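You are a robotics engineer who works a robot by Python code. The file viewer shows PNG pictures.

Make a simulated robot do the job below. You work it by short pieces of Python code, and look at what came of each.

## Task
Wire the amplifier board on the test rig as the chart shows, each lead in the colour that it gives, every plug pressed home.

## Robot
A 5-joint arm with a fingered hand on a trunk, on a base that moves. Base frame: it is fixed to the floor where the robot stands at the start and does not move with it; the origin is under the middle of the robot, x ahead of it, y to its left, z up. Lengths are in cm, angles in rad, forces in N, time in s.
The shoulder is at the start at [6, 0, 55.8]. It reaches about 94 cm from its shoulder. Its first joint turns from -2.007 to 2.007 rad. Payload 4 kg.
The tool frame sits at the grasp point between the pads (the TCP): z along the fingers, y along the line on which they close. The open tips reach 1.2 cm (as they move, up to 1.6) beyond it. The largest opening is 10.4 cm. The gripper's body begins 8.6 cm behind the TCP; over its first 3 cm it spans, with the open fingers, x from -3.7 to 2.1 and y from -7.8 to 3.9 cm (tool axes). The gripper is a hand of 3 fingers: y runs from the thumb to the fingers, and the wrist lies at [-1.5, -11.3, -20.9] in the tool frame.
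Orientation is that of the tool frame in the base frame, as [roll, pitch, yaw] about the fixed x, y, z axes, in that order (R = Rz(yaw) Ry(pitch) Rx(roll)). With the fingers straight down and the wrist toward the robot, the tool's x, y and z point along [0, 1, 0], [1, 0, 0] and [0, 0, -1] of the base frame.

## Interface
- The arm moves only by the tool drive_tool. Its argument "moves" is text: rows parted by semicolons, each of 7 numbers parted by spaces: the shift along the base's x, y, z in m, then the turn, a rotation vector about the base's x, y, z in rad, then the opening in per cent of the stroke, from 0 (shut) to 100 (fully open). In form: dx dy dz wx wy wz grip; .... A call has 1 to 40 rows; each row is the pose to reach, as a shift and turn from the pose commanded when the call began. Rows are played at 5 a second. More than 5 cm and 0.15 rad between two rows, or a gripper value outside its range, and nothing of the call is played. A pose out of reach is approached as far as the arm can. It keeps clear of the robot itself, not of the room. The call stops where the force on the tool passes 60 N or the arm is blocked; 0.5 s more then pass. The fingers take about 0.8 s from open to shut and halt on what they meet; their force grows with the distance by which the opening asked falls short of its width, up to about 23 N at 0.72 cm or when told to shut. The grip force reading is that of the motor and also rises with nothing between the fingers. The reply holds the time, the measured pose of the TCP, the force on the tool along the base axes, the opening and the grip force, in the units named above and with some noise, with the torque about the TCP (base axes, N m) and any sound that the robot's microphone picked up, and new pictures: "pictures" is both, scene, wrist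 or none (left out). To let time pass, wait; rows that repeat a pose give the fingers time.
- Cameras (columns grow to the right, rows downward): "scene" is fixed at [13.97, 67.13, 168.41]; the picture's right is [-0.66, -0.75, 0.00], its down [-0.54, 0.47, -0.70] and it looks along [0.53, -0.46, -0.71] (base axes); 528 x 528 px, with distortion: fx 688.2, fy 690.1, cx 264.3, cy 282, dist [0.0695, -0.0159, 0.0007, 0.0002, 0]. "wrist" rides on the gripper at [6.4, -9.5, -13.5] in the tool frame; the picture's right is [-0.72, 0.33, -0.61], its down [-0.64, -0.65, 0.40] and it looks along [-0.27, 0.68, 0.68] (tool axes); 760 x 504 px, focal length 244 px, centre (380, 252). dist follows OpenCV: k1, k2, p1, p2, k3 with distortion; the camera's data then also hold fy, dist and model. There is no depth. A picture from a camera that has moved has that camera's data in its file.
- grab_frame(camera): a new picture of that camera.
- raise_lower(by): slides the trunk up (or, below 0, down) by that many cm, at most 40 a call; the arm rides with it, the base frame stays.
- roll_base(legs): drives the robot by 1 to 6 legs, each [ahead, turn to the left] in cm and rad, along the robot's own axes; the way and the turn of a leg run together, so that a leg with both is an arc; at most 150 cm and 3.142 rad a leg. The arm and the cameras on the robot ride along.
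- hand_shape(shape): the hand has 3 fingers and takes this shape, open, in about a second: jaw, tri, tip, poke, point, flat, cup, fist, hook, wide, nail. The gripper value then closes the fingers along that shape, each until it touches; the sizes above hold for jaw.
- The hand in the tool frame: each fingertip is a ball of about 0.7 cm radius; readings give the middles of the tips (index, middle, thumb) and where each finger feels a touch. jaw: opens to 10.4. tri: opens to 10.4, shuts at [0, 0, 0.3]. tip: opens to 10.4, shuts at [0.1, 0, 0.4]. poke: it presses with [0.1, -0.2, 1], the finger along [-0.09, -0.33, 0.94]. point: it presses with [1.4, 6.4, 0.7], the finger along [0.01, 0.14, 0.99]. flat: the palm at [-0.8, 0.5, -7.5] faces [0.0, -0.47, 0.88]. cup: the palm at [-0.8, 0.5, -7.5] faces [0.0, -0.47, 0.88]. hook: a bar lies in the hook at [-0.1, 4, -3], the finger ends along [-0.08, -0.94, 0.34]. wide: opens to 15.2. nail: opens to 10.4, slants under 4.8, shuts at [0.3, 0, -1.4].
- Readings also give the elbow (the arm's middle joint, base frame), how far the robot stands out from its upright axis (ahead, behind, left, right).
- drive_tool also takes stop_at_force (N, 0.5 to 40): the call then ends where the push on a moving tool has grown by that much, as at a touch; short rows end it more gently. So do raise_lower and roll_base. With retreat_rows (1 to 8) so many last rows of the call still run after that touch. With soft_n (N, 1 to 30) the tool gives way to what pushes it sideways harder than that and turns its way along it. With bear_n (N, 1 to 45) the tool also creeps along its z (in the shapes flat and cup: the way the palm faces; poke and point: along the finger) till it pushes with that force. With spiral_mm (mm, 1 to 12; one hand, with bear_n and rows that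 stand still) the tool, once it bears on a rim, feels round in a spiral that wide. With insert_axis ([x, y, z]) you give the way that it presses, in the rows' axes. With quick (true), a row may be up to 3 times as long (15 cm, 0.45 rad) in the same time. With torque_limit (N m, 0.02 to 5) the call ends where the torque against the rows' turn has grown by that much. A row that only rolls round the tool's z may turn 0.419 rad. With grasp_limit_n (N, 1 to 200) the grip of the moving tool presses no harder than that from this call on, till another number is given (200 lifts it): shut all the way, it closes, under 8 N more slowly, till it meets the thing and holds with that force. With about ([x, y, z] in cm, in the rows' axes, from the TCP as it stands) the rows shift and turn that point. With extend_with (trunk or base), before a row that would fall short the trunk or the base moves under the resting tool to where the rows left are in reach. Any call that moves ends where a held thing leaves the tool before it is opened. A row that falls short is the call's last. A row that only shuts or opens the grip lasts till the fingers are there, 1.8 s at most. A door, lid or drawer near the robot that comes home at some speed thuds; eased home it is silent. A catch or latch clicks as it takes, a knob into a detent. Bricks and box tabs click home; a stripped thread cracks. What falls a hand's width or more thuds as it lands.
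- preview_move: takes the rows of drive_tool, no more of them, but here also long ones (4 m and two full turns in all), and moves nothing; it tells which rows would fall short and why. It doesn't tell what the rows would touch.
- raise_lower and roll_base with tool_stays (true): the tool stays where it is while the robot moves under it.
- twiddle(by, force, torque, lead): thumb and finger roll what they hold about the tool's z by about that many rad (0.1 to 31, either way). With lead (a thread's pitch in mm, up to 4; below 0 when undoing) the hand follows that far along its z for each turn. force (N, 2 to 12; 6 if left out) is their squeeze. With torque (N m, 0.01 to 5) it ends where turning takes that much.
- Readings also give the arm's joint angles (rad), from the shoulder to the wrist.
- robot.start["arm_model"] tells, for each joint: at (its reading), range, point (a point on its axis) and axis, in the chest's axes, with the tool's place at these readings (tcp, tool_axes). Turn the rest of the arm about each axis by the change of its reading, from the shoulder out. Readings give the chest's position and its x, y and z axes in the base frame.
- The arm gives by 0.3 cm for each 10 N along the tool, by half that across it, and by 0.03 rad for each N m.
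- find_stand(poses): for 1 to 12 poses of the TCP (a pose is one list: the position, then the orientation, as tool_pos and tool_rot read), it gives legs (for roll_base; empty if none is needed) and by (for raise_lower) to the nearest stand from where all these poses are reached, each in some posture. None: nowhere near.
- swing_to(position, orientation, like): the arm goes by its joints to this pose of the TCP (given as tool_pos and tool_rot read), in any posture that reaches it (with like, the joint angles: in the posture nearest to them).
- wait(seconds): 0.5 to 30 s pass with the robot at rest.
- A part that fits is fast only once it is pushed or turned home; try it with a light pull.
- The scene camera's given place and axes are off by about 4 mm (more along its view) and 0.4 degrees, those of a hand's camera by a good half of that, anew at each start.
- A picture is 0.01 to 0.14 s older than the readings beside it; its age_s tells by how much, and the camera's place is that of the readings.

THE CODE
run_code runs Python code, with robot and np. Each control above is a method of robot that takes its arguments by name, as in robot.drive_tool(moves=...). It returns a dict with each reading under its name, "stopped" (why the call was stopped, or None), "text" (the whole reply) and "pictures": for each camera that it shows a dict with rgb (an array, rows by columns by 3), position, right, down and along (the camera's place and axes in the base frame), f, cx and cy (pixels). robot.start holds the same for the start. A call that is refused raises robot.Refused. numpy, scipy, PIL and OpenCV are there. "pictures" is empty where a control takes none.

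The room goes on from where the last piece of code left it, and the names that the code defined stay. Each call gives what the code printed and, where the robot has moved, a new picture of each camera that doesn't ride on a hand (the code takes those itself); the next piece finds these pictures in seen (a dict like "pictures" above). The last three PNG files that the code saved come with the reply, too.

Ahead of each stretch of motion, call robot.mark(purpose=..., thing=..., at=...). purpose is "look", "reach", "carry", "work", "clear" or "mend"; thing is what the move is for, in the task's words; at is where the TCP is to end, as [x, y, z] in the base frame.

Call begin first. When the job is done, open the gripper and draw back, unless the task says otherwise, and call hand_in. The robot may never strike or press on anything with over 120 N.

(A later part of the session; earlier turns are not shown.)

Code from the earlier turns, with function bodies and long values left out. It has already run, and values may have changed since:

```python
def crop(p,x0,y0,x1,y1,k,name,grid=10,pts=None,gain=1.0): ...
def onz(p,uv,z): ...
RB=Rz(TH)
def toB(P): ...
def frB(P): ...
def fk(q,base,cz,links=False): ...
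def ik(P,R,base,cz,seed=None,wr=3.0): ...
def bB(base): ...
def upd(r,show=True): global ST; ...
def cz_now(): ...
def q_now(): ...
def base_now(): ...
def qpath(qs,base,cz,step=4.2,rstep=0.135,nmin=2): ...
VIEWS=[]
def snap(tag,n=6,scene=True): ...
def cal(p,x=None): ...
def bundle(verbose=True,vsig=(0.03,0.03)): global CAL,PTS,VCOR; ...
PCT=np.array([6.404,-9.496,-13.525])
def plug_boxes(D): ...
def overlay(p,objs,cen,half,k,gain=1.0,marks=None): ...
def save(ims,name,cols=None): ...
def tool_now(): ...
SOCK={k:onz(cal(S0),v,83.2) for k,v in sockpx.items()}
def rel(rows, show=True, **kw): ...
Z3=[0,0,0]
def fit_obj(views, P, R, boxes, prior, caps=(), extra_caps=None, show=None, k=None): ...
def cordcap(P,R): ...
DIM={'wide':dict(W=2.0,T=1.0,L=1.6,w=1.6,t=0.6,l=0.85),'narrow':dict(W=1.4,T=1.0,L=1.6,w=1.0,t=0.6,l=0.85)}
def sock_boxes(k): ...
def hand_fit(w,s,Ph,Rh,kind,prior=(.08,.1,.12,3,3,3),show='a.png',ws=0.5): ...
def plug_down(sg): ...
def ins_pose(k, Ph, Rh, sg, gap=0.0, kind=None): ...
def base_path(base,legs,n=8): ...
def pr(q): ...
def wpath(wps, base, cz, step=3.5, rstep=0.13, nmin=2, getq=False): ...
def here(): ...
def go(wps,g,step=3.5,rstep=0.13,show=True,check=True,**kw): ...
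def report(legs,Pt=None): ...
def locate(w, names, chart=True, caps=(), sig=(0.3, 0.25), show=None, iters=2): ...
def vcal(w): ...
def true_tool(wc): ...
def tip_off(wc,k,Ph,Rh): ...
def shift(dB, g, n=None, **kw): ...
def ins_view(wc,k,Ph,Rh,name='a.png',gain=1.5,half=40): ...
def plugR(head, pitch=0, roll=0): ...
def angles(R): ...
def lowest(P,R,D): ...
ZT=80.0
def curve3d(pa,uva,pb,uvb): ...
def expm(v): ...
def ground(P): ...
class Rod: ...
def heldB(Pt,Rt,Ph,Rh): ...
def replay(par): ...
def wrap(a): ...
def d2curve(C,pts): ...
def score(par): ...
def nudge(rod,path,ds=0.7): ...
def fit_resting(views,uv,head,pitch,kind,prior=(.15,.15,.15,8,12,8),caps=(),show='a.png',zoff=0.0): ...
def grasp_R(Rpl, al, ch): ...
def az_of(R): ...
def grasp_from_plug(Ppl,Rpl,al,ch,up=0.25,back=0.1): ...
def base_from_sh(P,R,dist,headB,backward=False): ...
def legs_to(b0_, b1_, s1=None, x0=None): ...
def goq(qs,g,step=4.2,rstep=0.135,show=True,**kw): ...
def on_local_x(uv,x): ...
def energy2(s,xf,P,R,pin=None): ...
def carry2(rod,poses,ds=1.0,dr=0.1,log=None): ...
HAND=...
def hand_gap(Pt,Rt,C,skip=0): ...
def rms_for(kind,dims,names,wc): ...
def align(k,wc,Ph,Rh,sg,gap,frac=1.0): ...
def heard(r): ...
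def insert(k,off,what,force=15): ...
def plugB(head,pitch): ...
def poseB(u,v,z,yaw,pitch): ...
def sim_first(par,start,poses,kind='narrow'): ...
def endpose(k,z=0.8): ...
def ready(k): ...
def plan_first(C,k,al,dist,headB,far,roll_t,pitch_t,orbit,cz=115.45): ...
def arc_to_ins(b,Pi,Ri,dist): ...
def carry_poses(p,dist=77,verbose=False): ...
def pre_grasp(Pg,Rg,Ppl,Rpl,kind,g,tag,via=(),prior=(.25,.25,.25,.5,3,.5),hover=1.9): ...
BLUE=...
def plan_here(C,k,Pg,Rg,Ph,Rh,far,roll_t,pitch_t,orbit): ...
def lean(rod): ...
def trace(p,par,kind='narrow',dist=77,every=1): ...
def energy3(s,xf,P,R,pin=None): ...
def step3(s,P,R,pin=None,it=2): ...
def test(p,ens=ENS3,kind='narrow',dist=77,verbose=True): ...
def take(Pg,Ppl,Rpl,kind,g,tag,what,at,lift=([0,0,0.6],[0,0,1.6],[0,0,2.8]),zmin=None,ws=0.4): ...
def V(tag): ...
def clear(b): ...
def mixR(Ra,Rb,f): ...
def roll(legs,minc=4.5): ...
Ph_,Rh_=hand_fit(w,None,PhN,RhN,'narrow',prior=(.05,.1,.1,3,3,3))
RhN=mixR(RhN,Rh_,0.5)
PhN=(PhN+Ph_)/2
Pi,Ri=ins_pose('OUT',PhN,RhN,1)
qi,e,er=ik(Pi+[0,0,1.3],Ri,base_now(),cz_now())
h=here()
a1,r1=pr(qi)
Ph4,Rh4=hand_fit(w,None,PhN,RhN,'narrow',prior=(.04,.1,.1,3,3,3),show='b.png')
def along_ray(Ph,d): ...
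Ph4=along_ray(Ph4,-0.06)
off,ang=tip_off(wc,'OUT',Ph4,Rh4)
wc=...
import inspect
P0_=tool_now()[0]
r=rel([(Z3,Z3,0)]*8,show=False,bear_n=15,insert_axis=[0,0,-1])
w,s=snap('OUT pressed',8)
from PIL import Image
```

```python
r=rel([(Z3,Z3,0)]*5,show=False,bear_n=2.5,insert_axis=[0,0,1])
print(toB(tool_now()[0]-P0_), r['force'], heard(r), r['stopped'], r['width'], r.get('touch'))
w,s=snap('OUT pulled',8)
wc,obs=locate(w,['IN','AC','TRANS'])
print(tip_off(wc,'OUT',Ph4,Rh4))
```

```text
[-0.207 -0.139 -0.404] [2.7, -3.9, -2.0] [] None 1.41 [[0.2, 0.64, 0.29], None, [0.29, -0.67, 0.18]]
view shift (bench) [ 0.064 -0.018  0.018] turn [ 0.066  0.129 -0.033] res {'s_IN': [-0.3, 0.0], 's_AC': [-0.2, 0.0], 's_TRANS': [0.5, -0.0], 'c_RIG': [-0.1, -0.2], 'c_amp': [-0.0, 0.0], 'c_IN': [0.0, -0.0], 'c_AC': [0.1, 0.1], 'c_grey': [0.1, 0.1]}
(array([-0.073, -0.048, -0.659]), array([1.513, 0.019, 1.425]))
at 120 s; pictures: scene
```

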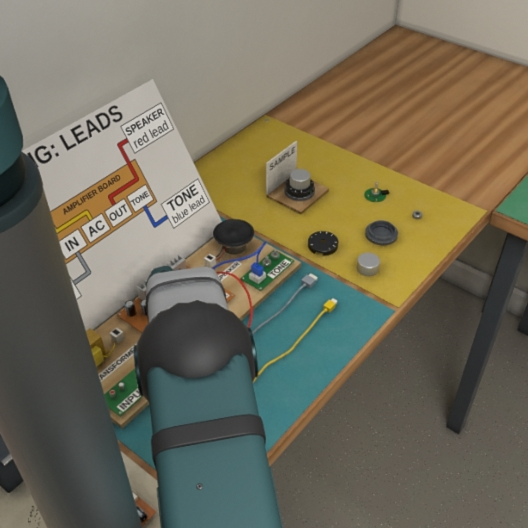

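```python
P,R=tool_now()
robot.mark(purpose='clear',thing='red plug in OUT',at=[float(x) for x in P+frB([0,3,3])])
r=rel([(frB([0.1,0.08,-0.1]),Z3,28)],show=False); print(r['force'],r['width'],r.get('touch'))
w,s=snap('OUT released',8)
wc,obs=locate(w,['IN','AC','TRANS'])
D=DIM['narrow'] if 'narrow' in DIM else None
print(DIM)
k='OUT'
ob=[(SOCK[k]+[0,0,D['L']/2],plug_down(1),plug_boxes(D)[:1],(255,0,255)),(SOCK[k],RB,[b[:2] for b in sock_boxes(k)],(0,255,0))]
save([overlay(wc,ob,SOCK[k],40,9,gain=1.8),overlay(wc,[],SOCK[k],40,9,gain=1.8)],'a.png')
print(toB(R[:,0]),toB(R[:,1]),toB(R[:,2]))
```

```text
[-0.2, 0.2, 0.9] 2.11 None
view shift (bench) [ 0.028 -0.173  0.055] turn [0.136 0.214 0.002] res {'s_IN': [-0.3, 0.0], 's_AC': [-0.2, 0.1], 's_TRANS': [0.5, -0.0], 'c_RIG': [-0.2, -0.2], 'c_amp': [-0.0, -0.0], 'c_IN': [0.0, -0.0], 'c_AC': [0.1, 0.1], 'c_grey': [0.1, 0.0]}
{'wide': {'W': 2.0, 'T': 1.0, 'L': 1.6, 'w': 1.6, 't': 0.6, 'l': 0.85}, 'narrow': {'W': 1.4, 'T': 1.0, 'L': 1.6, 'w': 1.0, 't': 0.6, 'l': 0.85}}
[ 0.002  0.77  -0.638] [1.    0.005 0.01 ] [ 0.011 -0.638 -0.77 ]
at 120 s; pictures: scene, a.png
```

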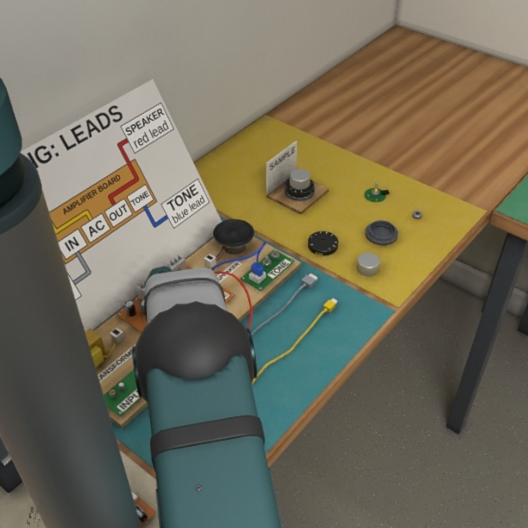

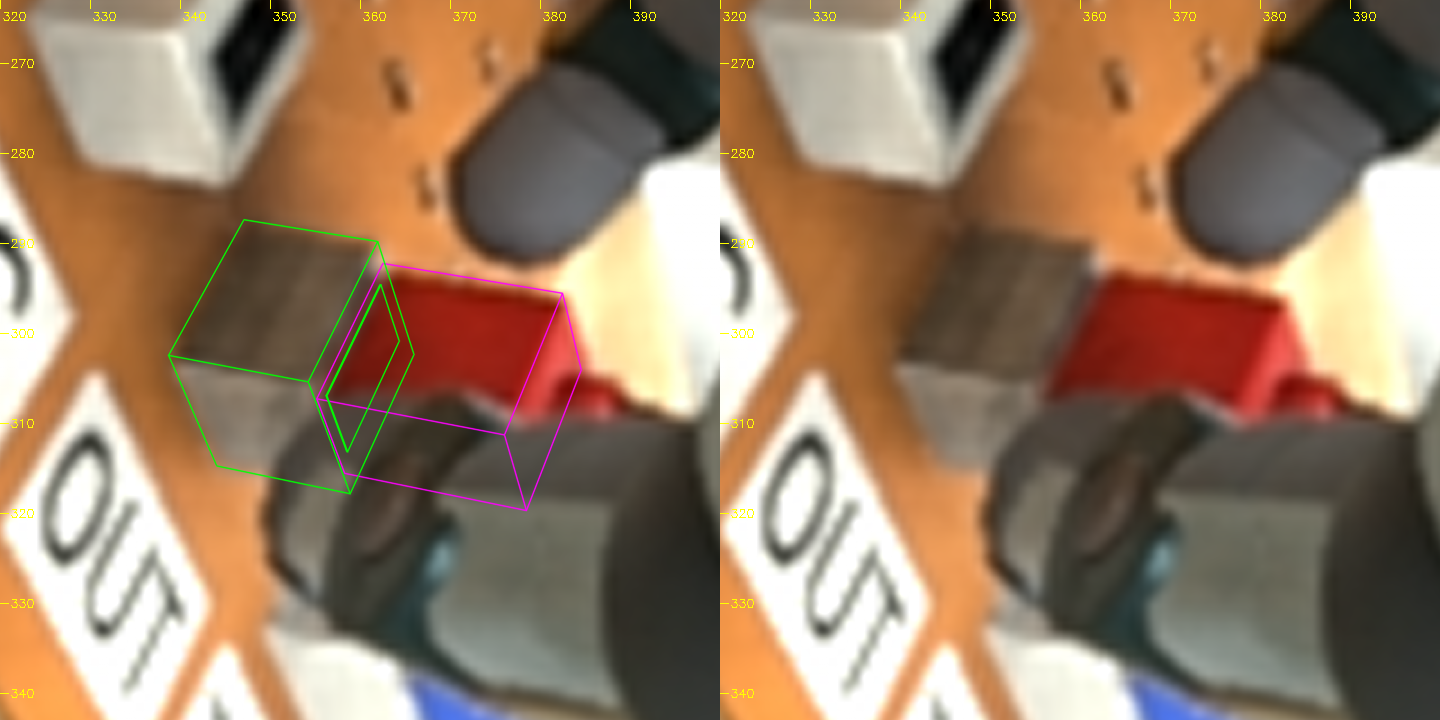

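```python
P,R=tool_now()
robot.mark(purpose='clear',thing='red plug in OUT',at=[float(x) for x in P+frB([0,8,10])])
shift([[0,1.0,0.8],[0,3,2.8],[0,5.5,6],[0,7.5,9],[0,8,10]],28,show=False); print(ST['stopped'],ST['force'],ST.get('touch'))
w,s=snap('after OUT',8)
Image.fromarray(np.clip(w['rgb'],0,255).astype(np.uint8)).resize((1520,1008)).save('a.png')
```

```text
None [0.3, 1.0, 0.8] None
at 122 s; pictures: scene, a.png
```

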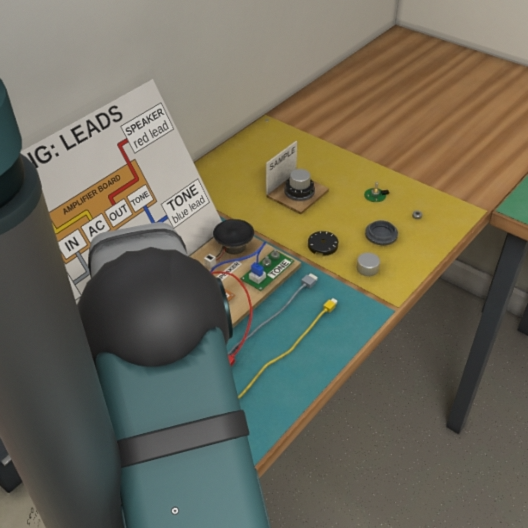

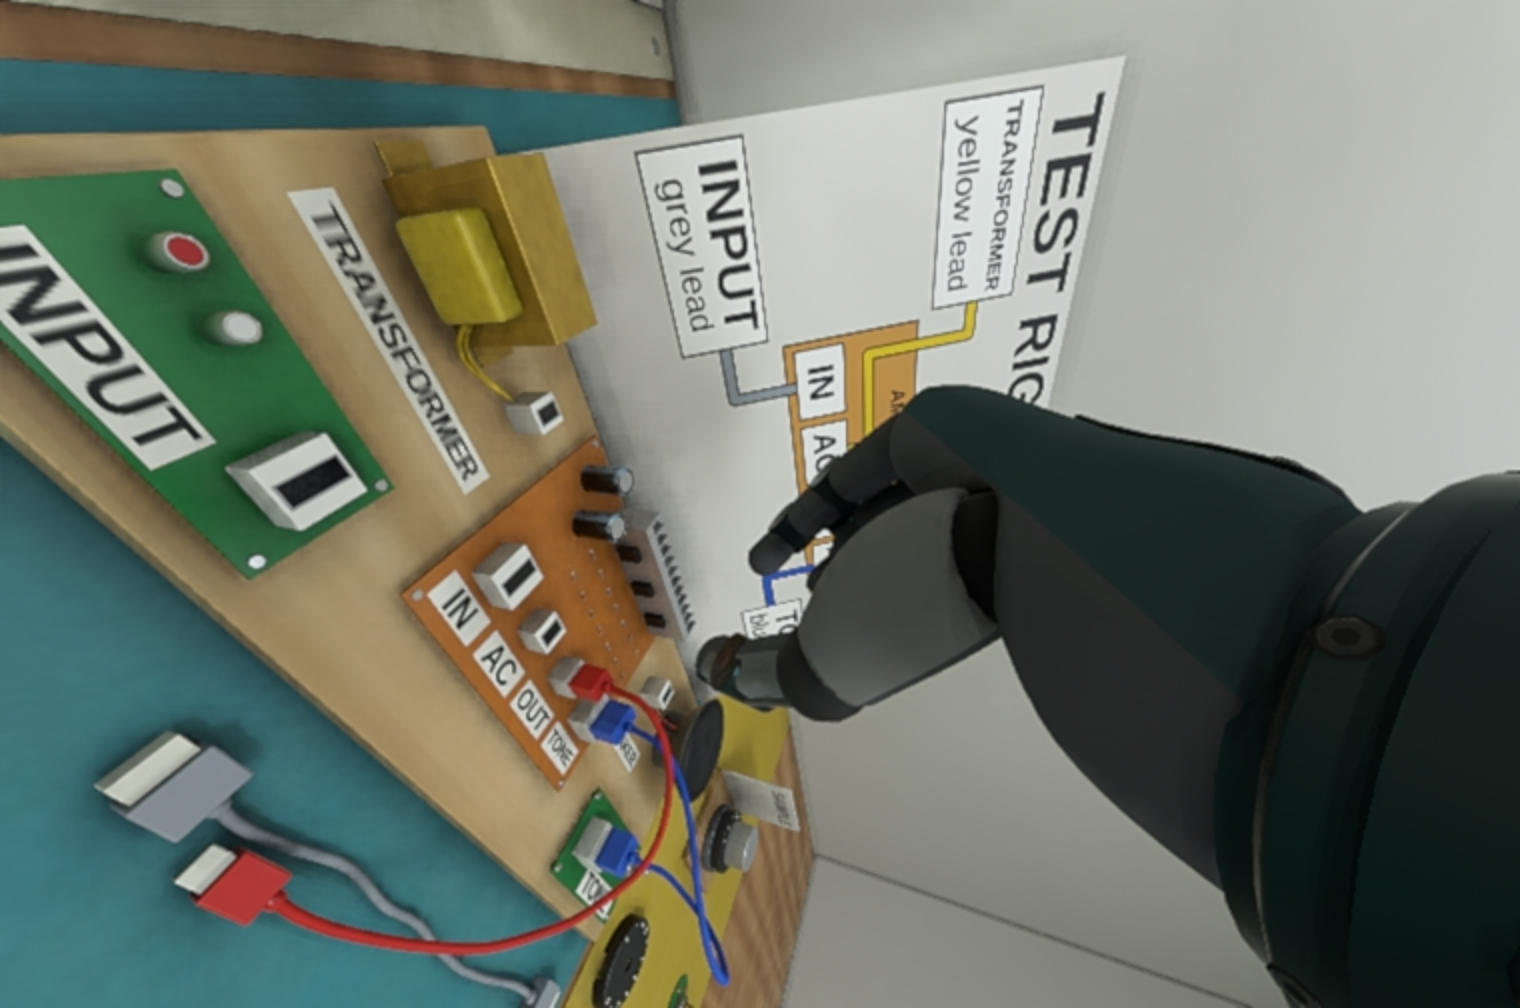

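```python
w,s=VIEWS['after OUT'] if isinstance(VIEWS['after OUT'],tuple) else (w,s)
wc,obs=locate(w,['IN','AC','TRANS','INPUT'])
best=None
for hd in (95,110):
  for pt in (5,25):
    try:
        P_,R_=fit_resting([(wc,1)],(121,443),hd,pt,'narrow',show='a.png')
    except Exception as e: print(e)
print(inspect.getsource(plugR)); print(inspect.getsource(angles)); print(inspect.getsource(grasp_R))
crop(w,30,350,330,504,5,'b.png',gain=1.3)
```

```text
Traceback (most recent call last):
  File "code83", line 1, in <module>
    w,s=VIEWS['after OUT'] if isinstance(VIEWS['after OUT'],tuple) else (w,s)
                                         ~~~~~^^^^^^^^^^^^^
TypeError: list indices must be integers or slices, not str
at 122 s; pictures: none, as the robot has not moved
```

```python
wc,obs=locate(w,['IN','AC','TRANS','INPUT'])
for hd in (95,110):
  for pt in (5,25):
    try:
        P_,R_=fit_resting([(wc,1)],(121,443),hd,pt,'narrow',show='a.png')
    except Exception as e: print(e)
_=crop(w,30,350,330,504,5,'b.png',gain=1.3)
```

```text
view shift (bench) [ 0.1   -0.041  0.015] turn [0.133 0.08  0.094] res {'s_IN': [-0.3, 0.1], 's_AC': [-0.1, 0.2], 's_TRANS': [0.1, -0.1], 's_INPUT': [0.2, -0.1], 'c_yl': [-0.1, -0.0], 'c_IN': [0.1, 0.1], 'c_inp': [-0.2, -0.1], 'c_grey': [0.1, -0.0]}
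[73.376 14.73  81.274] [94.024 38.522 -1.778] lowest 80.0 sd [0.006 0.025 0.002 0.146 0.124 0.554] [11.0]
[73.352 14.599 80.833] [92.057 18.663 -2.583] lowest 80.0 sd [0.006 0.027 0.01  0.418 0.15  0.459] [10.2]
[73.342 14.904 81.436] [ 92.93   35.699 -60.845] lowest 80.0 sd [0.01  0.006 0.002 0.106 0.116 0.228] [14.0]
[73.36  14.871 81.457] [94.726 49.71   0.769] lowest 80.0 sd [0.005 0.032 0.009 0.518 0.15  0.469] [12.8]
at 122 s; pictures: a.png, b.png
```

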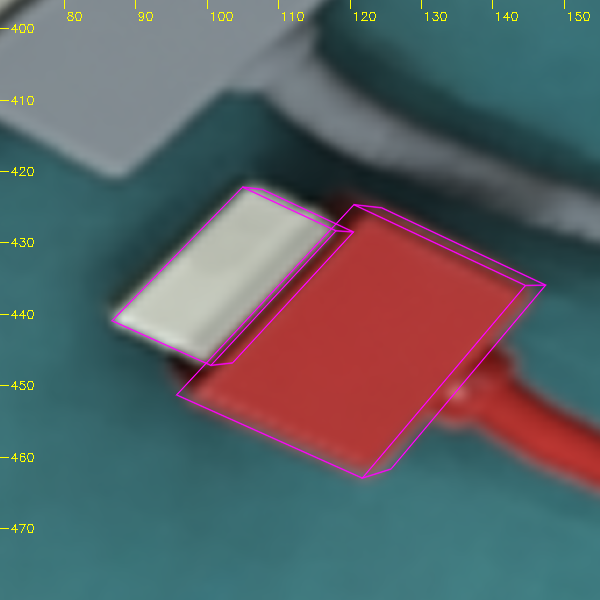

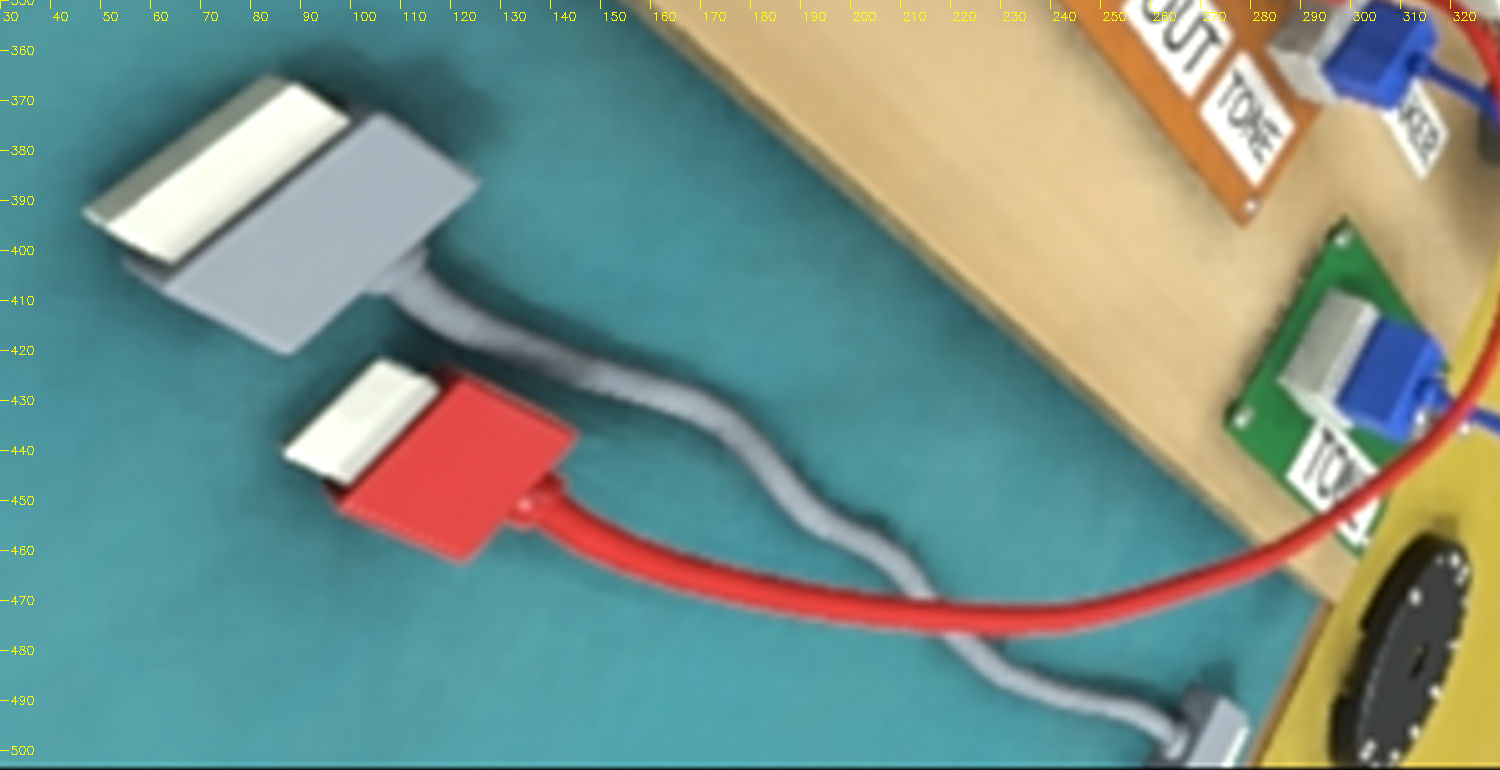

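```python
Pr2,Rr2=fit_resting([(wc,1)],(121,443),92,20,'narrow',show='a.png')
```

```text
[73.352 14.625 80.911] [92.178 21.638 -2.947] lowest 80.0 sd [0.006 0.026 0.01  0.444 0.151 0.438] [9.9]
at 122 s; pictures: a.png
```

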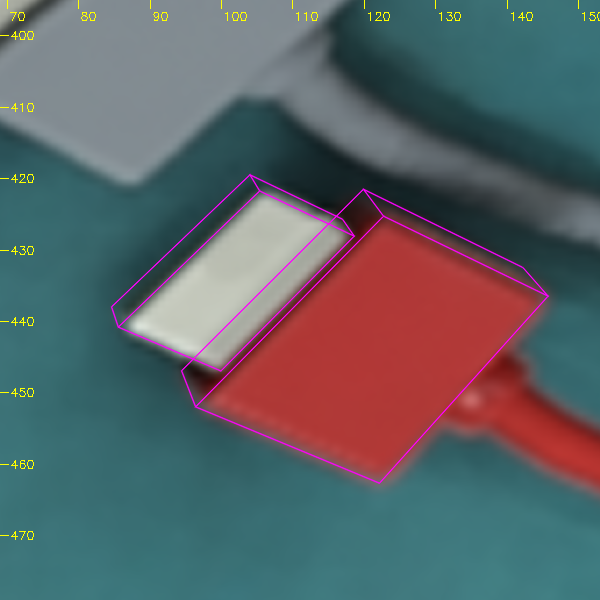

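```python
w1=V('OUT released')[0]; wc1,_=locate(w1,['IN','AC','TRANS'])
wc2=wc
for pt in (15,25,35,42):
    R0_=plugR(np.radians(93),np.radians(pt)); P0_=onz(wc2,(121,443),ZT-lowest(np.zeros(3),R0_,DIM['narrow']))
    o=fit_obj([(wc2,1),(wc1,1)],P0_,R0_,plug_boxes(DIM['narrow']),(.3,.3,.3,8,12,8),extra_caps=cordcap,k=600,show='a.png')
    print(pt,toB(o[0]),angles(o[1]),lowest(o[0],o[1],DIM['narrow']),o[4])
save([overlay(cal(s),[(o[0],o[1],plug_boxes(DIM['narrow']),(255,0,255))],o[0],20,16),overlay(cal(s),[],o[0],20,16)],'b.png')
```

```text
view shift (bench) [ 0.028 -0.173  0.055] turn [0.136 0.214 0.002] res {'s_IN': [-0.3, 0.0], 's_AC': [-0.2, 0.1], 's_TRANS': [0.5, -0.0], 'c_RIG': [-0.2, -0.2], 'c_amp': [-0.0, -0.0], 'c_IN': [0.0, -0.0], 'c_AC': [0.1, 0.1], 'c_grey': [0.1, 0.0]}
15 [73.312 14.856 80.937] [90.994  9.633 -0.207] 80.30744360930608 [13.4, 11.0]
25 [73.322 14.979 81.043] [90.482  7.777  0.343] 80.43543741484855 [11.9, 10.6]
35 [73.314 14.926 81.006] [90.465  8.912  0.139] 80.38631280327105 [13.3, 11.1]
42 [73.328 14.65  81.215] [95.522 40.976  0.626] 79.90192500495708 [19.6, 18.6]
at 122 s; pictures: a.png, b.png
```

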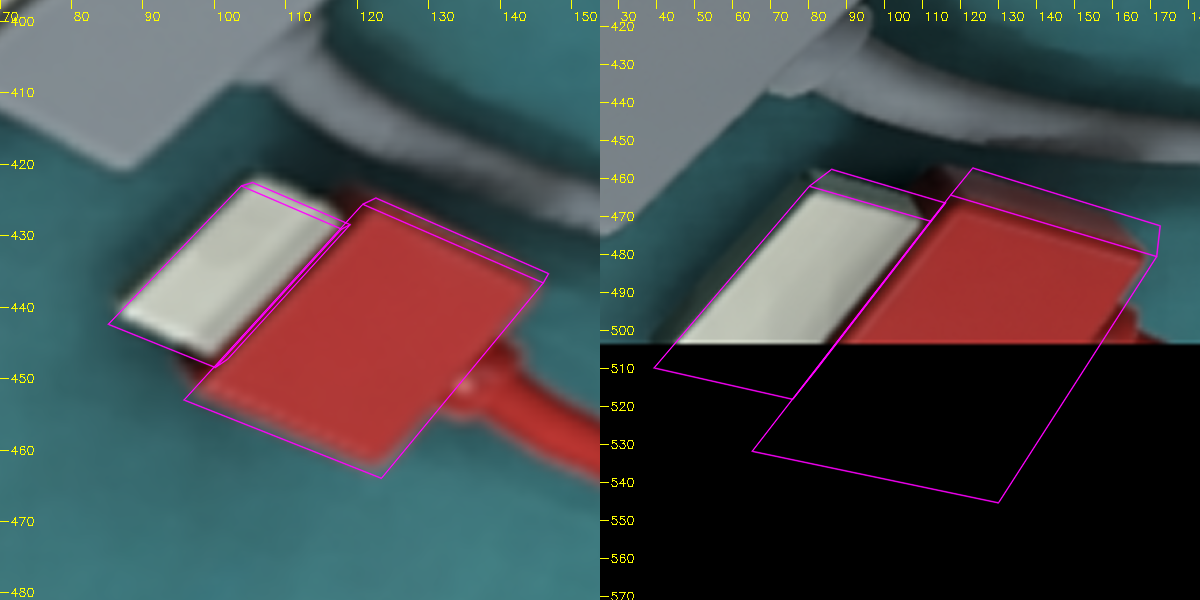

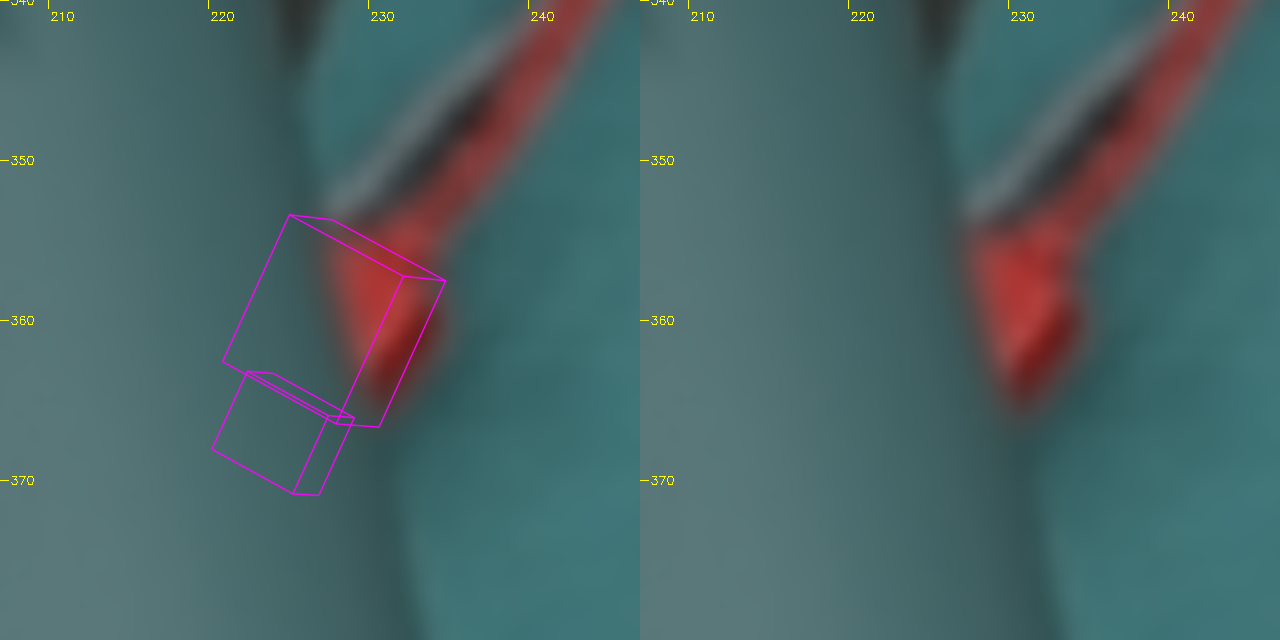

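```python
_=crop(w,110,310,390,504,5,'a.png',gain=1.3)
_=crop(s,200,240,300,380,7,'b.png',gain=1.2)
print(HAND)
```

```text
[((0, 1.4, 0.3), (0.2, 3.2, -4.5), 0.7), ((0.2, 3.2, -4.5), (0.3, 3.0, -7.3), 0.85), ((0, -1.45, 0.2), (0, -3.6, -3.8), 0.85), ((0, -3.6, -3.8), (0.6, -2.2, -9.3), 1.3), ((-0.9, -0.3, -5.9), (-1.2, 0.2, -3.6), 0.65), ((-1.2, 0.2, -3.6), (-1.5, 3, -4.2), 0.7), ((-1.5, 3, -4.2), (-1.5, 2.8, -7.5), 0.8), ((-0.6, 2.2, -8), (-1.2, -4.5, -12), 2.2), ((-1.5, -5, -12.5), (-1.5, -11.3, -20.9), 3.8), ((6.7, -10.2, -14.2), (6.8, -10.6, -14.6), 1.4), ((6.5, -10.2, -14.2), (0, -7, -15.5), 0.5)]
at 122 s; pictures: a.png, b.png
```

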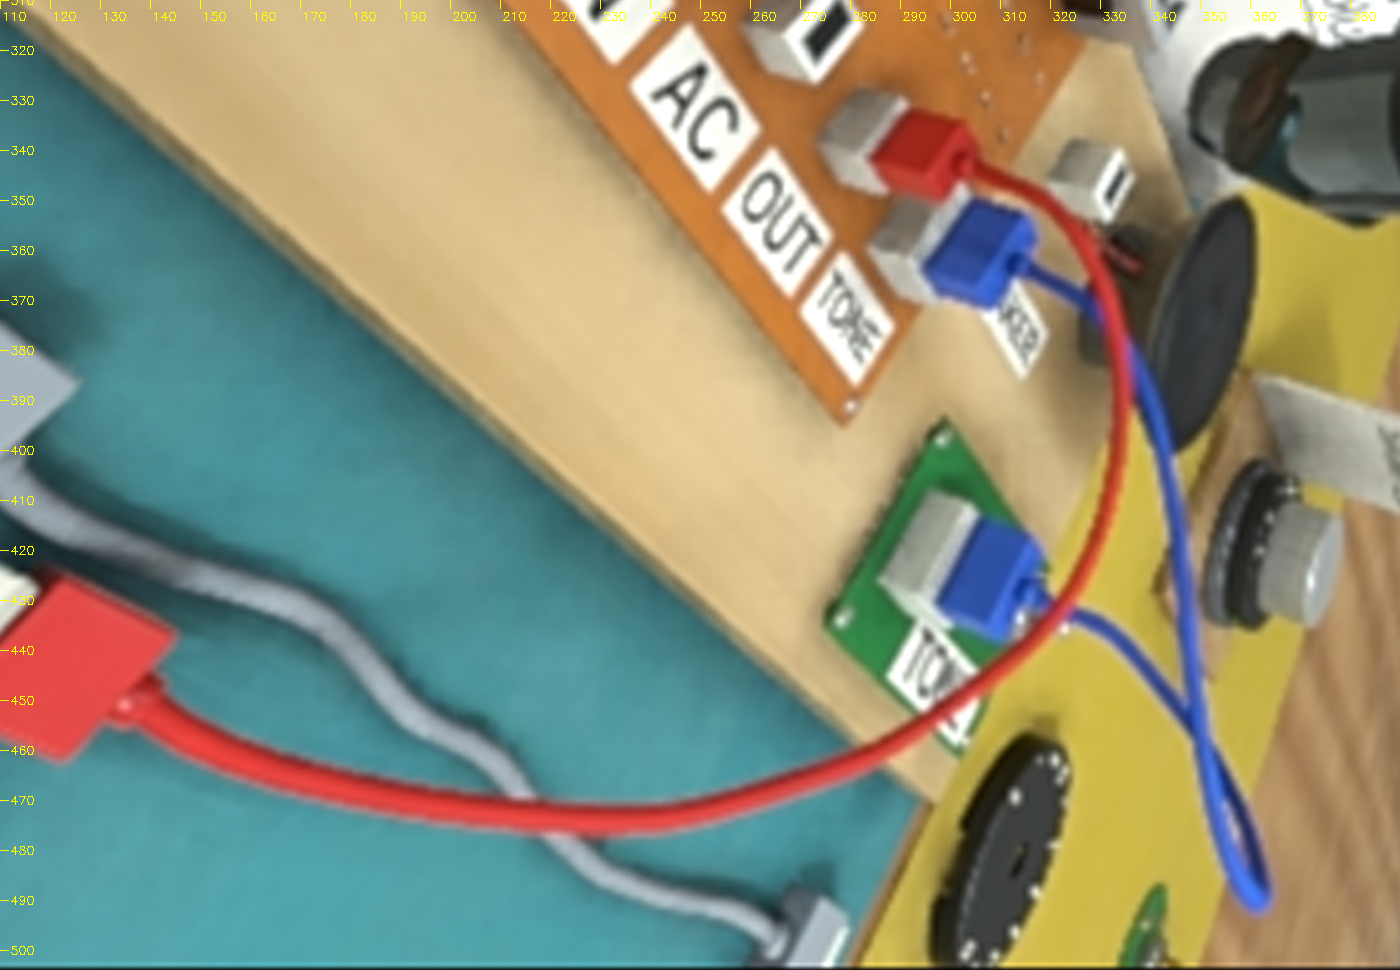

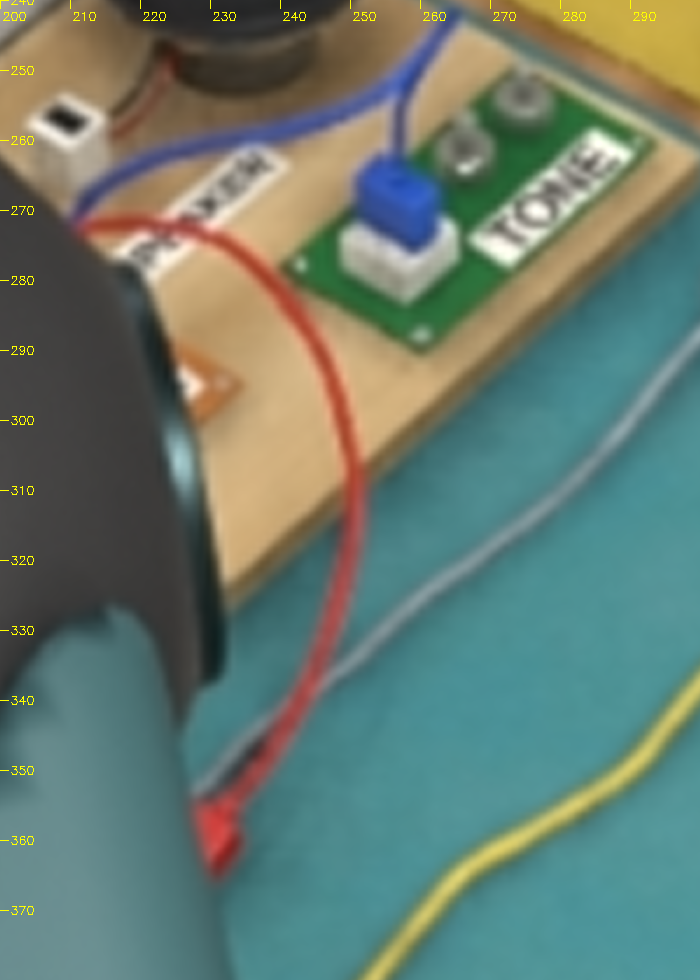

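```python
uvw=[(137,451),(150,459),(170,466),(190,470),(210,473),(230,474.5),(250,472),(270,466),(290,457.5),(310,444),(323,429),(331,412),(334,395),(333,378),(328,362),(320,351),(310,345),(303,342)]
uvs=[(232.5,355.5),(237,349),(242,341),(246,333),(249,323),(250.8,313),(250.5,304),(248,295),(244,286),(239,280),(233,274.5),(226,272),(218,271.8),(211,273)]
cv=curve3d(cal(s),uvs,wc2,uvw)
for c in cv: print(c[0].round(1),round(c[1],2))
RED=np.array([c[0] for c in cv]+[[85.09,9.56,85]])
Rr2=plugR(np.radians(91),np.radians(12)); Pr2=frB([73.33,14.65,80.68])
for al in (50,54,58,62,66):
    Pg,Rg=grasp_from_plug(Pr2,Rr2,np.radians(al),1,up=0.35,back=0.15)
    print(al,toB(Pg),np.degrees(az_of(Rg)),[hand_gap(Pg+frB(d),Rg,RED[1:]) for d in ([0,0,0],[0,0,1.9],[0,0,4],[0,0,7],[-2,0,4],[-3,0,6])],hand_gap(Pg,Rg,BLUE))
```

```text
[73.3 13.6 81.4] 0.7
[73.3 12.5 81.9] 0.1
[73.4 11.  82.4] 0.6
[73.7  9.7 83. ] 0.4
[74.1  8.4 83.9] 0.6
[74.7  7.2 85. ] 0.3
[75.5  6.4 85.9] 0.2
[76.4  5.8 86.9] 0.6
[77.6  5.5 88. ] 0.4
[78.5  5.5 88.7] 0.5
[79.8  5.5 89.2] 0.5
[80.8  6.  89.5] 0.5
[81.9  6.8 89.6] 0.3
[82.7  7.7 89.4] 0.3
50 [73.335 14.37  81.236] [2306.348 2234.734] [(np.float64(0.0), 5), (np.float64(1.5), 7), (np.float64(2.7), 7), (np.float64(4.6), 6), (np.float64(2.8), 0), (np.float64(4.8), 0)] (np.float64(5.7), 7)
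54 [73.335 14.358 81.221] [2441.272 2086.035] [(np.float64(-0.3), 5), (np.float64(0.9), 7), (np.float64(2.2), 7), (np.float64(4.2), 6), (np.float64(2.8), 0), (np.float64(4.6), 6)] (np.float64(5.6), 7)
58 [73.335 14.347 81.205] [2559.607 1930.727] [(np.float64(-0.8), 7), (np.float64(0.4), 7), (np.float64(1.7), 7), (np.float64(3.7), 7), (np.float64(2.6), 6), (np.float64(4.3), 6)] (np.float64(5.6), 7)
62 [73.335 14.337 81.189] [2662.833 1769.825] [(np.float64(-1.4), 7), (np.float64(-0.2), 7), (np.float64(1.1), 7), (np.float64(3.1), 7), (np.float64(2.1), 7), (np.float64(4.0), 6)] (np.float64(5.7), 7)
66 [73.336 14.328 81.172] [2752.323 1604.207] [(np.float64(-2.0), 7), (np.float64(-0.7), 7), (np.float64(0.6), 7), (np.float64(2.7), 7), (np.float64(1.6), 7), (np.float64(3.7), 6)] (np.float64(5.9), 7)
at 122 s; pictures: none, as the robot has not moved
```

```python
Pg,Rg=grasp_from_plug(Pr2,Rr2,np.radians(56),1,up=0.35,back=0.15)
cz=cz_now()
print({k:toB(v).round(1).tolist() for k,v in PTS.items()})
for dist in (61,66,70):
    bb=base_from_sh(Pg,Rg,dist,-46); q=ik(Pg,Rg,bb,cz); print(dist,bB(bb),clear(bb),q)
bb=base_from_sh(Pg,Rg,61,-46)
legs=legs_to(base_now(),bb,22,[-0.5,40,1.2]); report(legs)
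qh=ik(Pg+[0,0,16.5],Rg,bb,cz)[0]; print(qh,q_now(),toB(fk(qh,base_now(),cz)[0]))
bp=base_path(base_now(),legs); print([toB(fk(qh,x,cz)[0]).round(1).tolist() for x in bp[::2]])
ps=qpath([q_now(),qh],base_now(),cz,4.2,0.135); print([toB(p[0]).round(1).tolist() for p in ps]); print([hand_gap(p[0],p[1],RED)[0] for p in ps],[hand_gap(p[0],p[1],BLUE)[0] for p in ps])
print([ (hand_gap(*fk(qh,x,cz),RED)[0],hand_gap(*fk(qh,x,cz),BLUE)[0]) for x in bp[::2]])
```

```text
{'t_i2': [64.5, 23.1, 90.3], 't_t2': [59.2, 23.1, 90.3], 'c_RIG': [109.5, 17.7, 104.9], 'c_spk': [107.3, -4.0, 100.9], 'c_yl': [106.9, 21.9, 100.4], 'c_red': [106.6, 2.1, 99.8], 'c_amp': [104.8, 11.6, 96.6], 'c_IN': [102.4, 19.1, 92.7], 'c_AC': [102.4, 14.1, 92.7], 'c_OUT': [102.5, 9.0, 92.7], 'c_TO': [102.5, 4.0, 92.7], 'c_inp': [99.7, 27.1, 88.0], 'c_tone': [99.8, -4.1, 88.0], 'c_grey': [100.0, 20.5, 88.5], 'c_blue': [100.1, 2.5, 88.5], 'inputlabel': [80.1, 28.9, 81.8], 'boxlabel': [80.9, 43.8, 87.6], 'translabel': [86.7, 28.8, 81.3], 's_TRANS': [90.3, 22.7, 83.0], 'matcorner': [58.7, 34.8, 79.8], 'redL': [71.8, 30.3, 81.0], 's_SPK': [90.4, 0.2, 83.0], 's_INPUT': [81.1, 25.0, 83.0], 's_IN': [85.1, 17.2, 83.0], 's_AC': [85.1, 13.4, 83.0], 's_OUT': [85.1, 9.6, 83.0], 's_TONE': [85.1, 5.8, 83.0], 's_TONE2': [81.2, -2.1, 83.0], 's_blueL': [63.0, 22.9, 80.5]}
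61 [ 27.906 -25.957 -46.   ] [23.352 14.541 77.788  5.107] (array([-1.565,  1.045,  1.902, -0.765,  1.013]), np.float64(8.752826340751686e-08), array([-0.001, -0.002, -0.003]))
66 [ 24.29 -29.41 -46.  ] [26.969 11.089 82.095  5.026] (array([-1.565,  1.097,  1.72 , -0.635,  1.013]), np.float64(6.92875372600493e-08), array([-0.001, -0.002, -0.003]))
70 [ 21.397 -32.172 -46.   ] [29.862  8.326 85.596  5.48 ] (array([-1.565,  1.152,  1.558, -0.528,  1.013]), np.float64(5.769675045073926e-08), array([-0.001, -0.001, -0.003]))
legs [[22.0, 0.443], [79.957, 1.244]] end [ 27.906 -25.957 -46.   ] min clear [ 5.481 14.541  6.084  5.107]
tool path [[85.0, 18.5], [85.7, 21.2], [86.0, 23.9], [86.0, 26.7], [85.7, 29.4], [81.9, 32.4], [77.3, 34.1], [72.4, 34.3], [67.7, 33.1]]
[-1.565  0.595  2.069 -0.481  1.013] [-1.887  0.881  1.489 -0.147 -0.932] [65.793 15.065 97.713]
[[65.8, 15.1, 97.7], [66.9, 15.6, 97.7], [67.9, 16.3, 97.7], [68.9, 17.2, 97.7], [69.8, 18.1, 97.7], [70.2, 16.8, 97.7], [71.0, 15.6, 97.7], [72.0, 14.8, 97.7], [73.3, 14.4, 97.7]]
[[84.5, 18.3, 94.4], [83.9, 18.1, 94.4], [83.1, 17.9, 94.3], [82.2, 17.8, 94.3], [81.3, 17.6, 94.3], [80.2, 17.4, 94.3], [79.2, 17.2, 94.3], [78.1, 17.0, 94.4], [77.0, 16.8, 94.5], [75.8, 16.6, 94.7], [74.7, 16.5, 94.9], [73.6, 16.3, 95.2], [72.5, 16.1, 95.5], [71.4, 15.9, 95.8], [70.4, 15.8, 96.1], [69.4, 15.6, 96.4], [68.5, 15.5, 96.8], [67.6, 15.3, 97.1], [66.9, 15.2, 97.3], [66.3, 15.1, 97.5], [65.8, 15.1, 97.7]]
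[np.float64(10.4), np.float64(10.3), np.float64(10.2), np.float64(10.0), np.float64(9.7), np.float64(9.6), np.float64(9.5), np.float64(9.7), np.float64(9.9), np.float64(10.3), np.float64(10.9), np.float64(11.4), np.float64(11.8), np.float64(12.3), np.float64(12.8), np.float64(13.4), np.float64(13.9), np.float64(14.4), np.float64(14.9), np.float64(15.4), np.float64(15.7)] [np.float64(13.0), np.float64(13.0), np.float64(12.8), np.float64(12.6), np.float64(12.4), np.float64(12.3), np.float64(12.2), np.float64(12.2), np.float64(12.1), np.float64(12.0), np.float64(12.0), np.float64(12.2), np.float64(12.5), np.float64(13.0), np.float64(13.5), np.float64(14.0), np.float64(14.6), np.float64(15.2), np.float64(15.8), np.float64(16.3), np.float64(16.6)]
[(np.float64(15.7), np.float64(16.6)), (np.float64(15.3), np.float64(16.1)), (np.float64(15.1), np.float64(15.8)), (np.float64(15.2), np.float64(15.8)), (np.float64(15.4), np.float64(16.0)), (np.float64(14.4), np.float64(14.3)), (np.float64(13.2), np.float64(12.1)), (np.float64(11.8), np.float64(10.5)), (np.float64(10.9), np.float64(9.8))]
at 122 s; pictures: none, as the robot has not moved
```

```python
robot.mark(purpose='reach',thing='free plug of the red lead',at=[float(x) for x in Pg])
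goq([qh],29,show=False)
legs=legs_to(base_now(),bb,22,[0.44,80,1.24]); report(legs); roll(legs)
w,s=snap('right stand red2',8)
Image.fromarray(np.clip(w['rgb'],0,255).astype(np.uint8)).resize((1520,1008)).save('a.png')
print(toB(tool_now()[0]), ik(Pg,Rg,base_now(),cz_now()))
```

```text
rows 21 min z 94.15044742475862 stopped None off target (bench) [ 0.148  0.04  -0.071]
legs [[22.0, 0.443], [79.967, 1.244]] end [ 27.906 -25.957 -46.   ] min clear [ 5.489 14.541  6.086  5.107]
tool path [[65.9, 15.1], [67.1, 15.7], [68.1, 16.4], [69.0, 17.2], [69.9, 18.2], [70.3, 16.9], [71.0, 15.8], [72.0, 15.0], [73.3, 14.5]]
None base [ 27.614 -26.299 -45.914] planned [ 27.906 -25.957 -46.   ] 2.96 None []
[73.231 14.054 97.692] (array([-1.564,  1.047,  1.888, -0.752,  1.014]), np.float64(6.368548802582756e-07), array([0.011, 0.014, 0.025]))
at 132 s; pictures: scene, a.png
```

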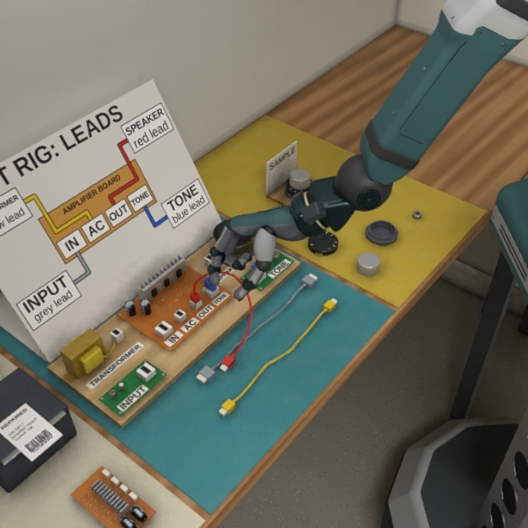

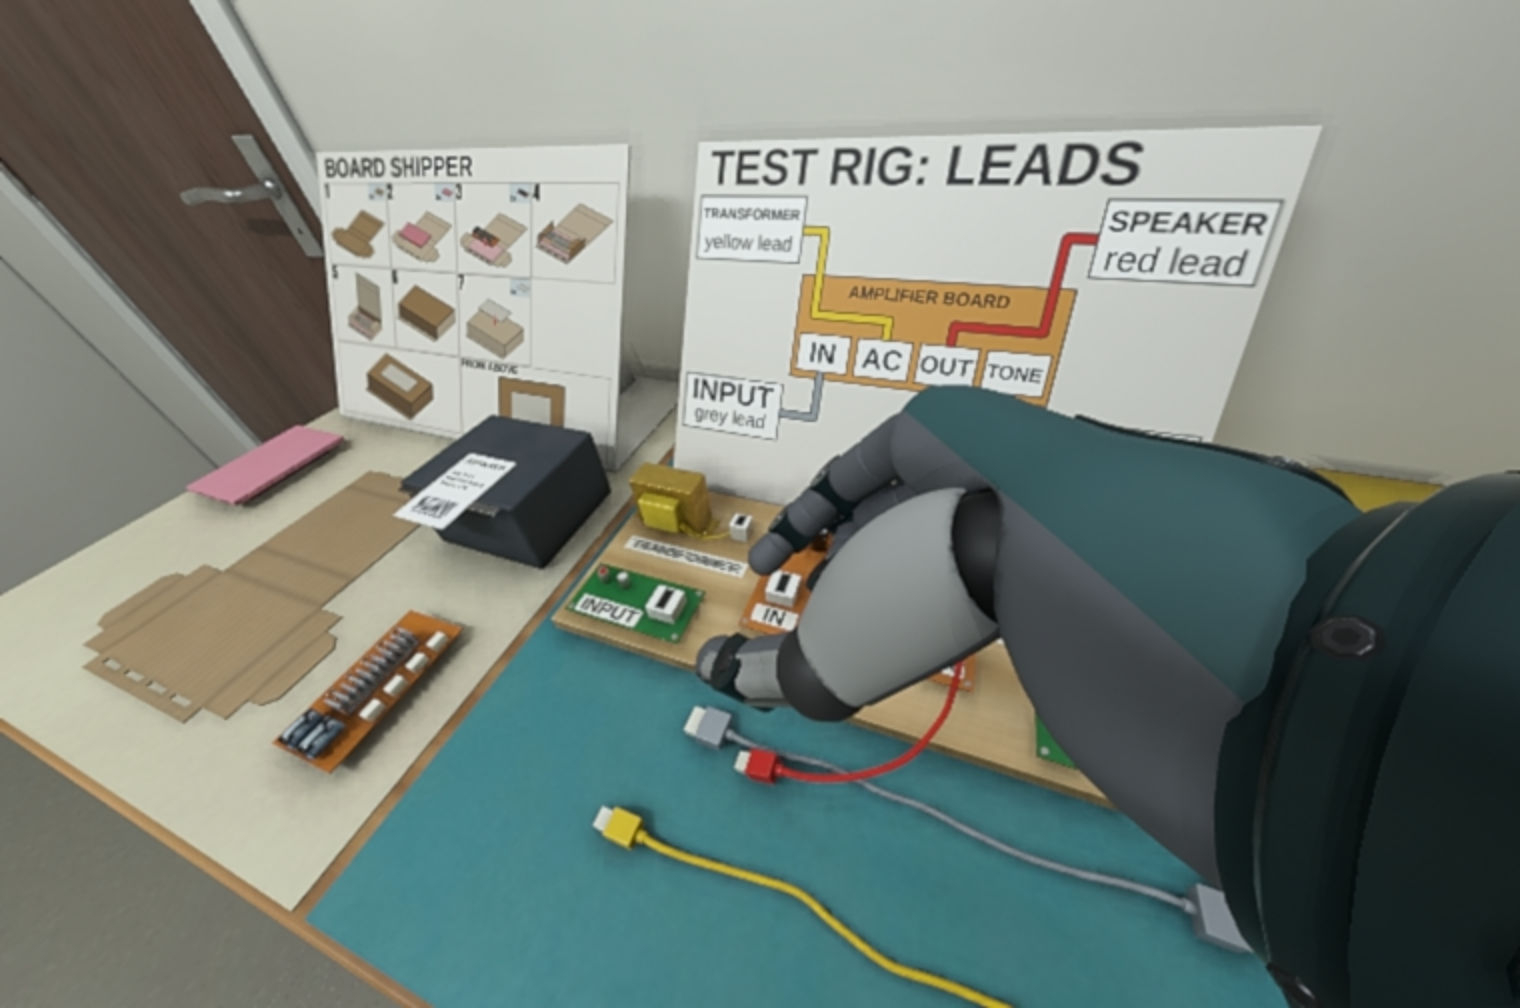

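```python
wc3,_=locate(w,['INPUT','TRANS'])
o=fit_obj([(wc3,1),(cal(s),1)],Pr2,Rr2,plug_boxes(DIM['narrow']),(.3,.3,.3,6,8,6),extra_caps=cordcap,k=500,show='a.png')
print(toB(o[0]),angles(o[1]),lowest(o[0],o[1],DIM['narrow']),o[4])
o=fit_obj([(wc3,1),(cal(s),1),(wc2,1)],o[0],o[1],plug_boxes(DIM['narrow']),(.3,.3,.3,6,8,6),extra_caps=cordcap,k=500,show='b.png')
print(toB(o[0]),angles(o[1]),lowest(o[0],o[1],DIM['narrow']),o[4])
```

```text
view shift (bench) [-0.009  0.038  0.012] turn [ 0.034 -0.072  0.023] res {'s_INPUT': [0.1, -0.2], 's_TRANS': [-0.1, -0.0], 'c_RIG': [-0.0, -0.0], 'c_spk': [0.0, -0.1], 'c_yl': [0.0, 0.0], 'c_red': [-0.0, -0.1], 'c_amp': [0.1, -0.1], 'c_IN': [-0.1, 0.0], 'c_AC': [0.0, 0.0], 'c_OUT': [0.0, 0.2], 'c_TO': [0.0, 0.1], 'c_inp': [-0.1, 0.0], 'c_grey': [0.0, 0.0]}
[73.399 14.617 80.762] [93.197 17.616 -0.577] 79.97231298618438 [9.7, 11.5]
[73.357 14.614 80.854] [92.448 19.738 -3.369] 79.98719583475193 [10.7, 11.3, 10.1]
at 132 s; pictures: a.png, b.png
```

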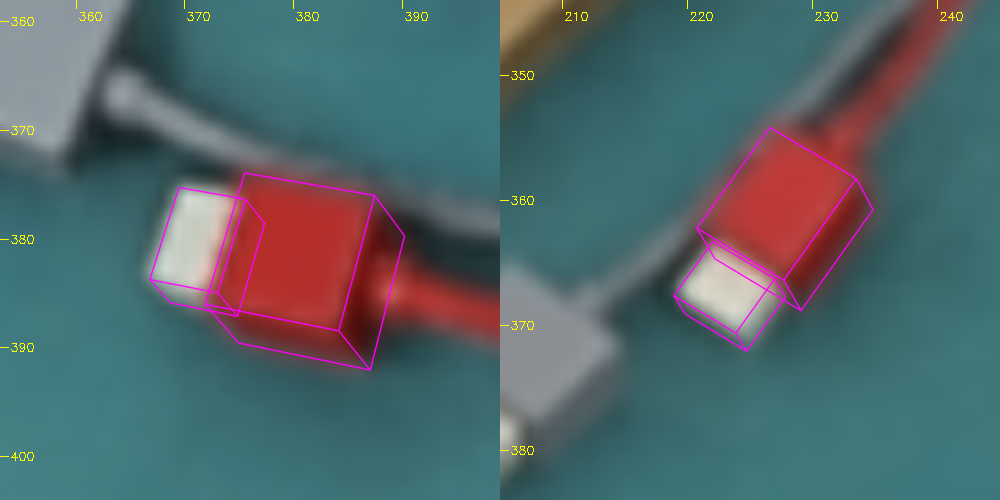

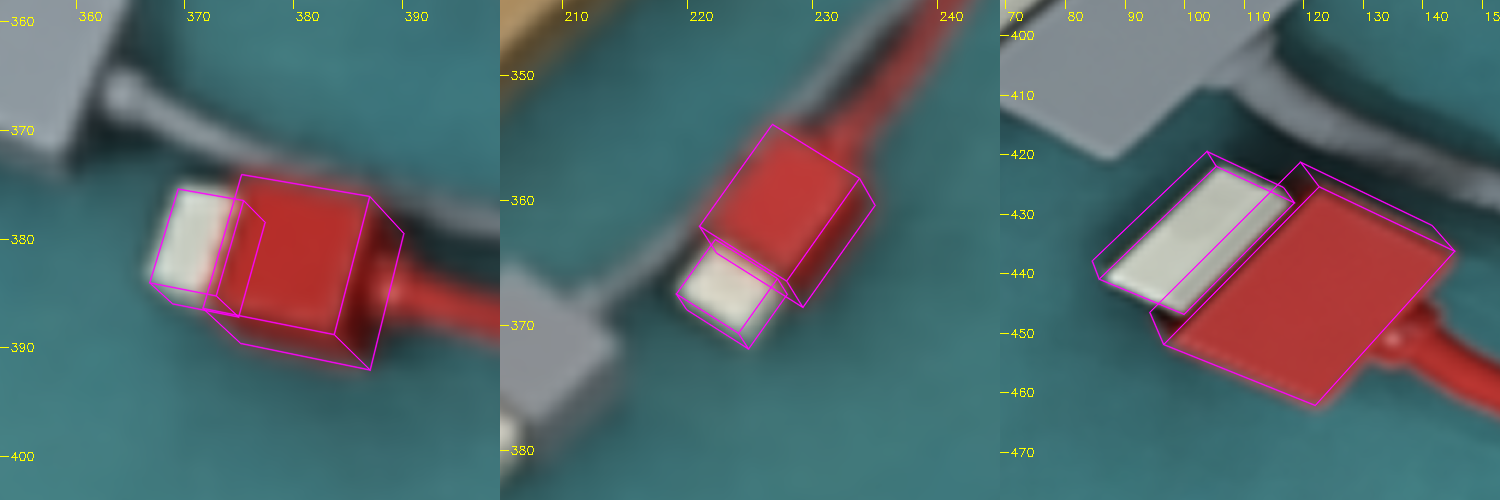

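```python
Rr2=plugR(np.radians(92.9),np.radians(18.5),np.radians(-1.5)); Pr2=frB([73.38,14.61,80.82])
for al in (56,58,60,62,64):
    Pg,Rg=grasp_from_plug(Pr2,Rr2,np.radians(al),1,up=0.25,back=0.15)
    q,e,er=ik(Pg,Rg,base_now(),cz_now())
    print(al,toB(Pg),er,[hand_gap(Pg+frB(d),Rg,RED[1:])[0] for d in ([0,0,0],[0,0,1.9],[0,0,4],[0,0,7])])
```

```text
56 [73.384 14.343 81.288] [0.633 0.854 1.316] [np.float64(0.1), np.float64(1.5), np.float64(2.8), np.float64(4.8)]
58 [73.385 14.337 81.281] [0.257 0.346 0.559] [np.float64(0.0), np.float64(1.4), np.float64(2.5), np.float64(4.5)]
60 [73.385 14.331 81.274] [-0.09  -0.121 -0.205] [np.float64(-0.1), np.float64(1.1), np.float64(2.3), np.float64(4.3)]
62 [73.386 14.325 81.266] [-0.405 -0.545 -0.972] [np.float64(-0.4), np.float64(0.8), np.float64(2.0), np.float64(4.0)]
64 [73.386 14.319 81.258] [-0.689 -0.926 -1.74 ] [np.float64(-0.7), np.float64(0.5), np.float64(1.8), np.float64(3.7)]
at 132 s; pictures: none, as the robot has not moved
```

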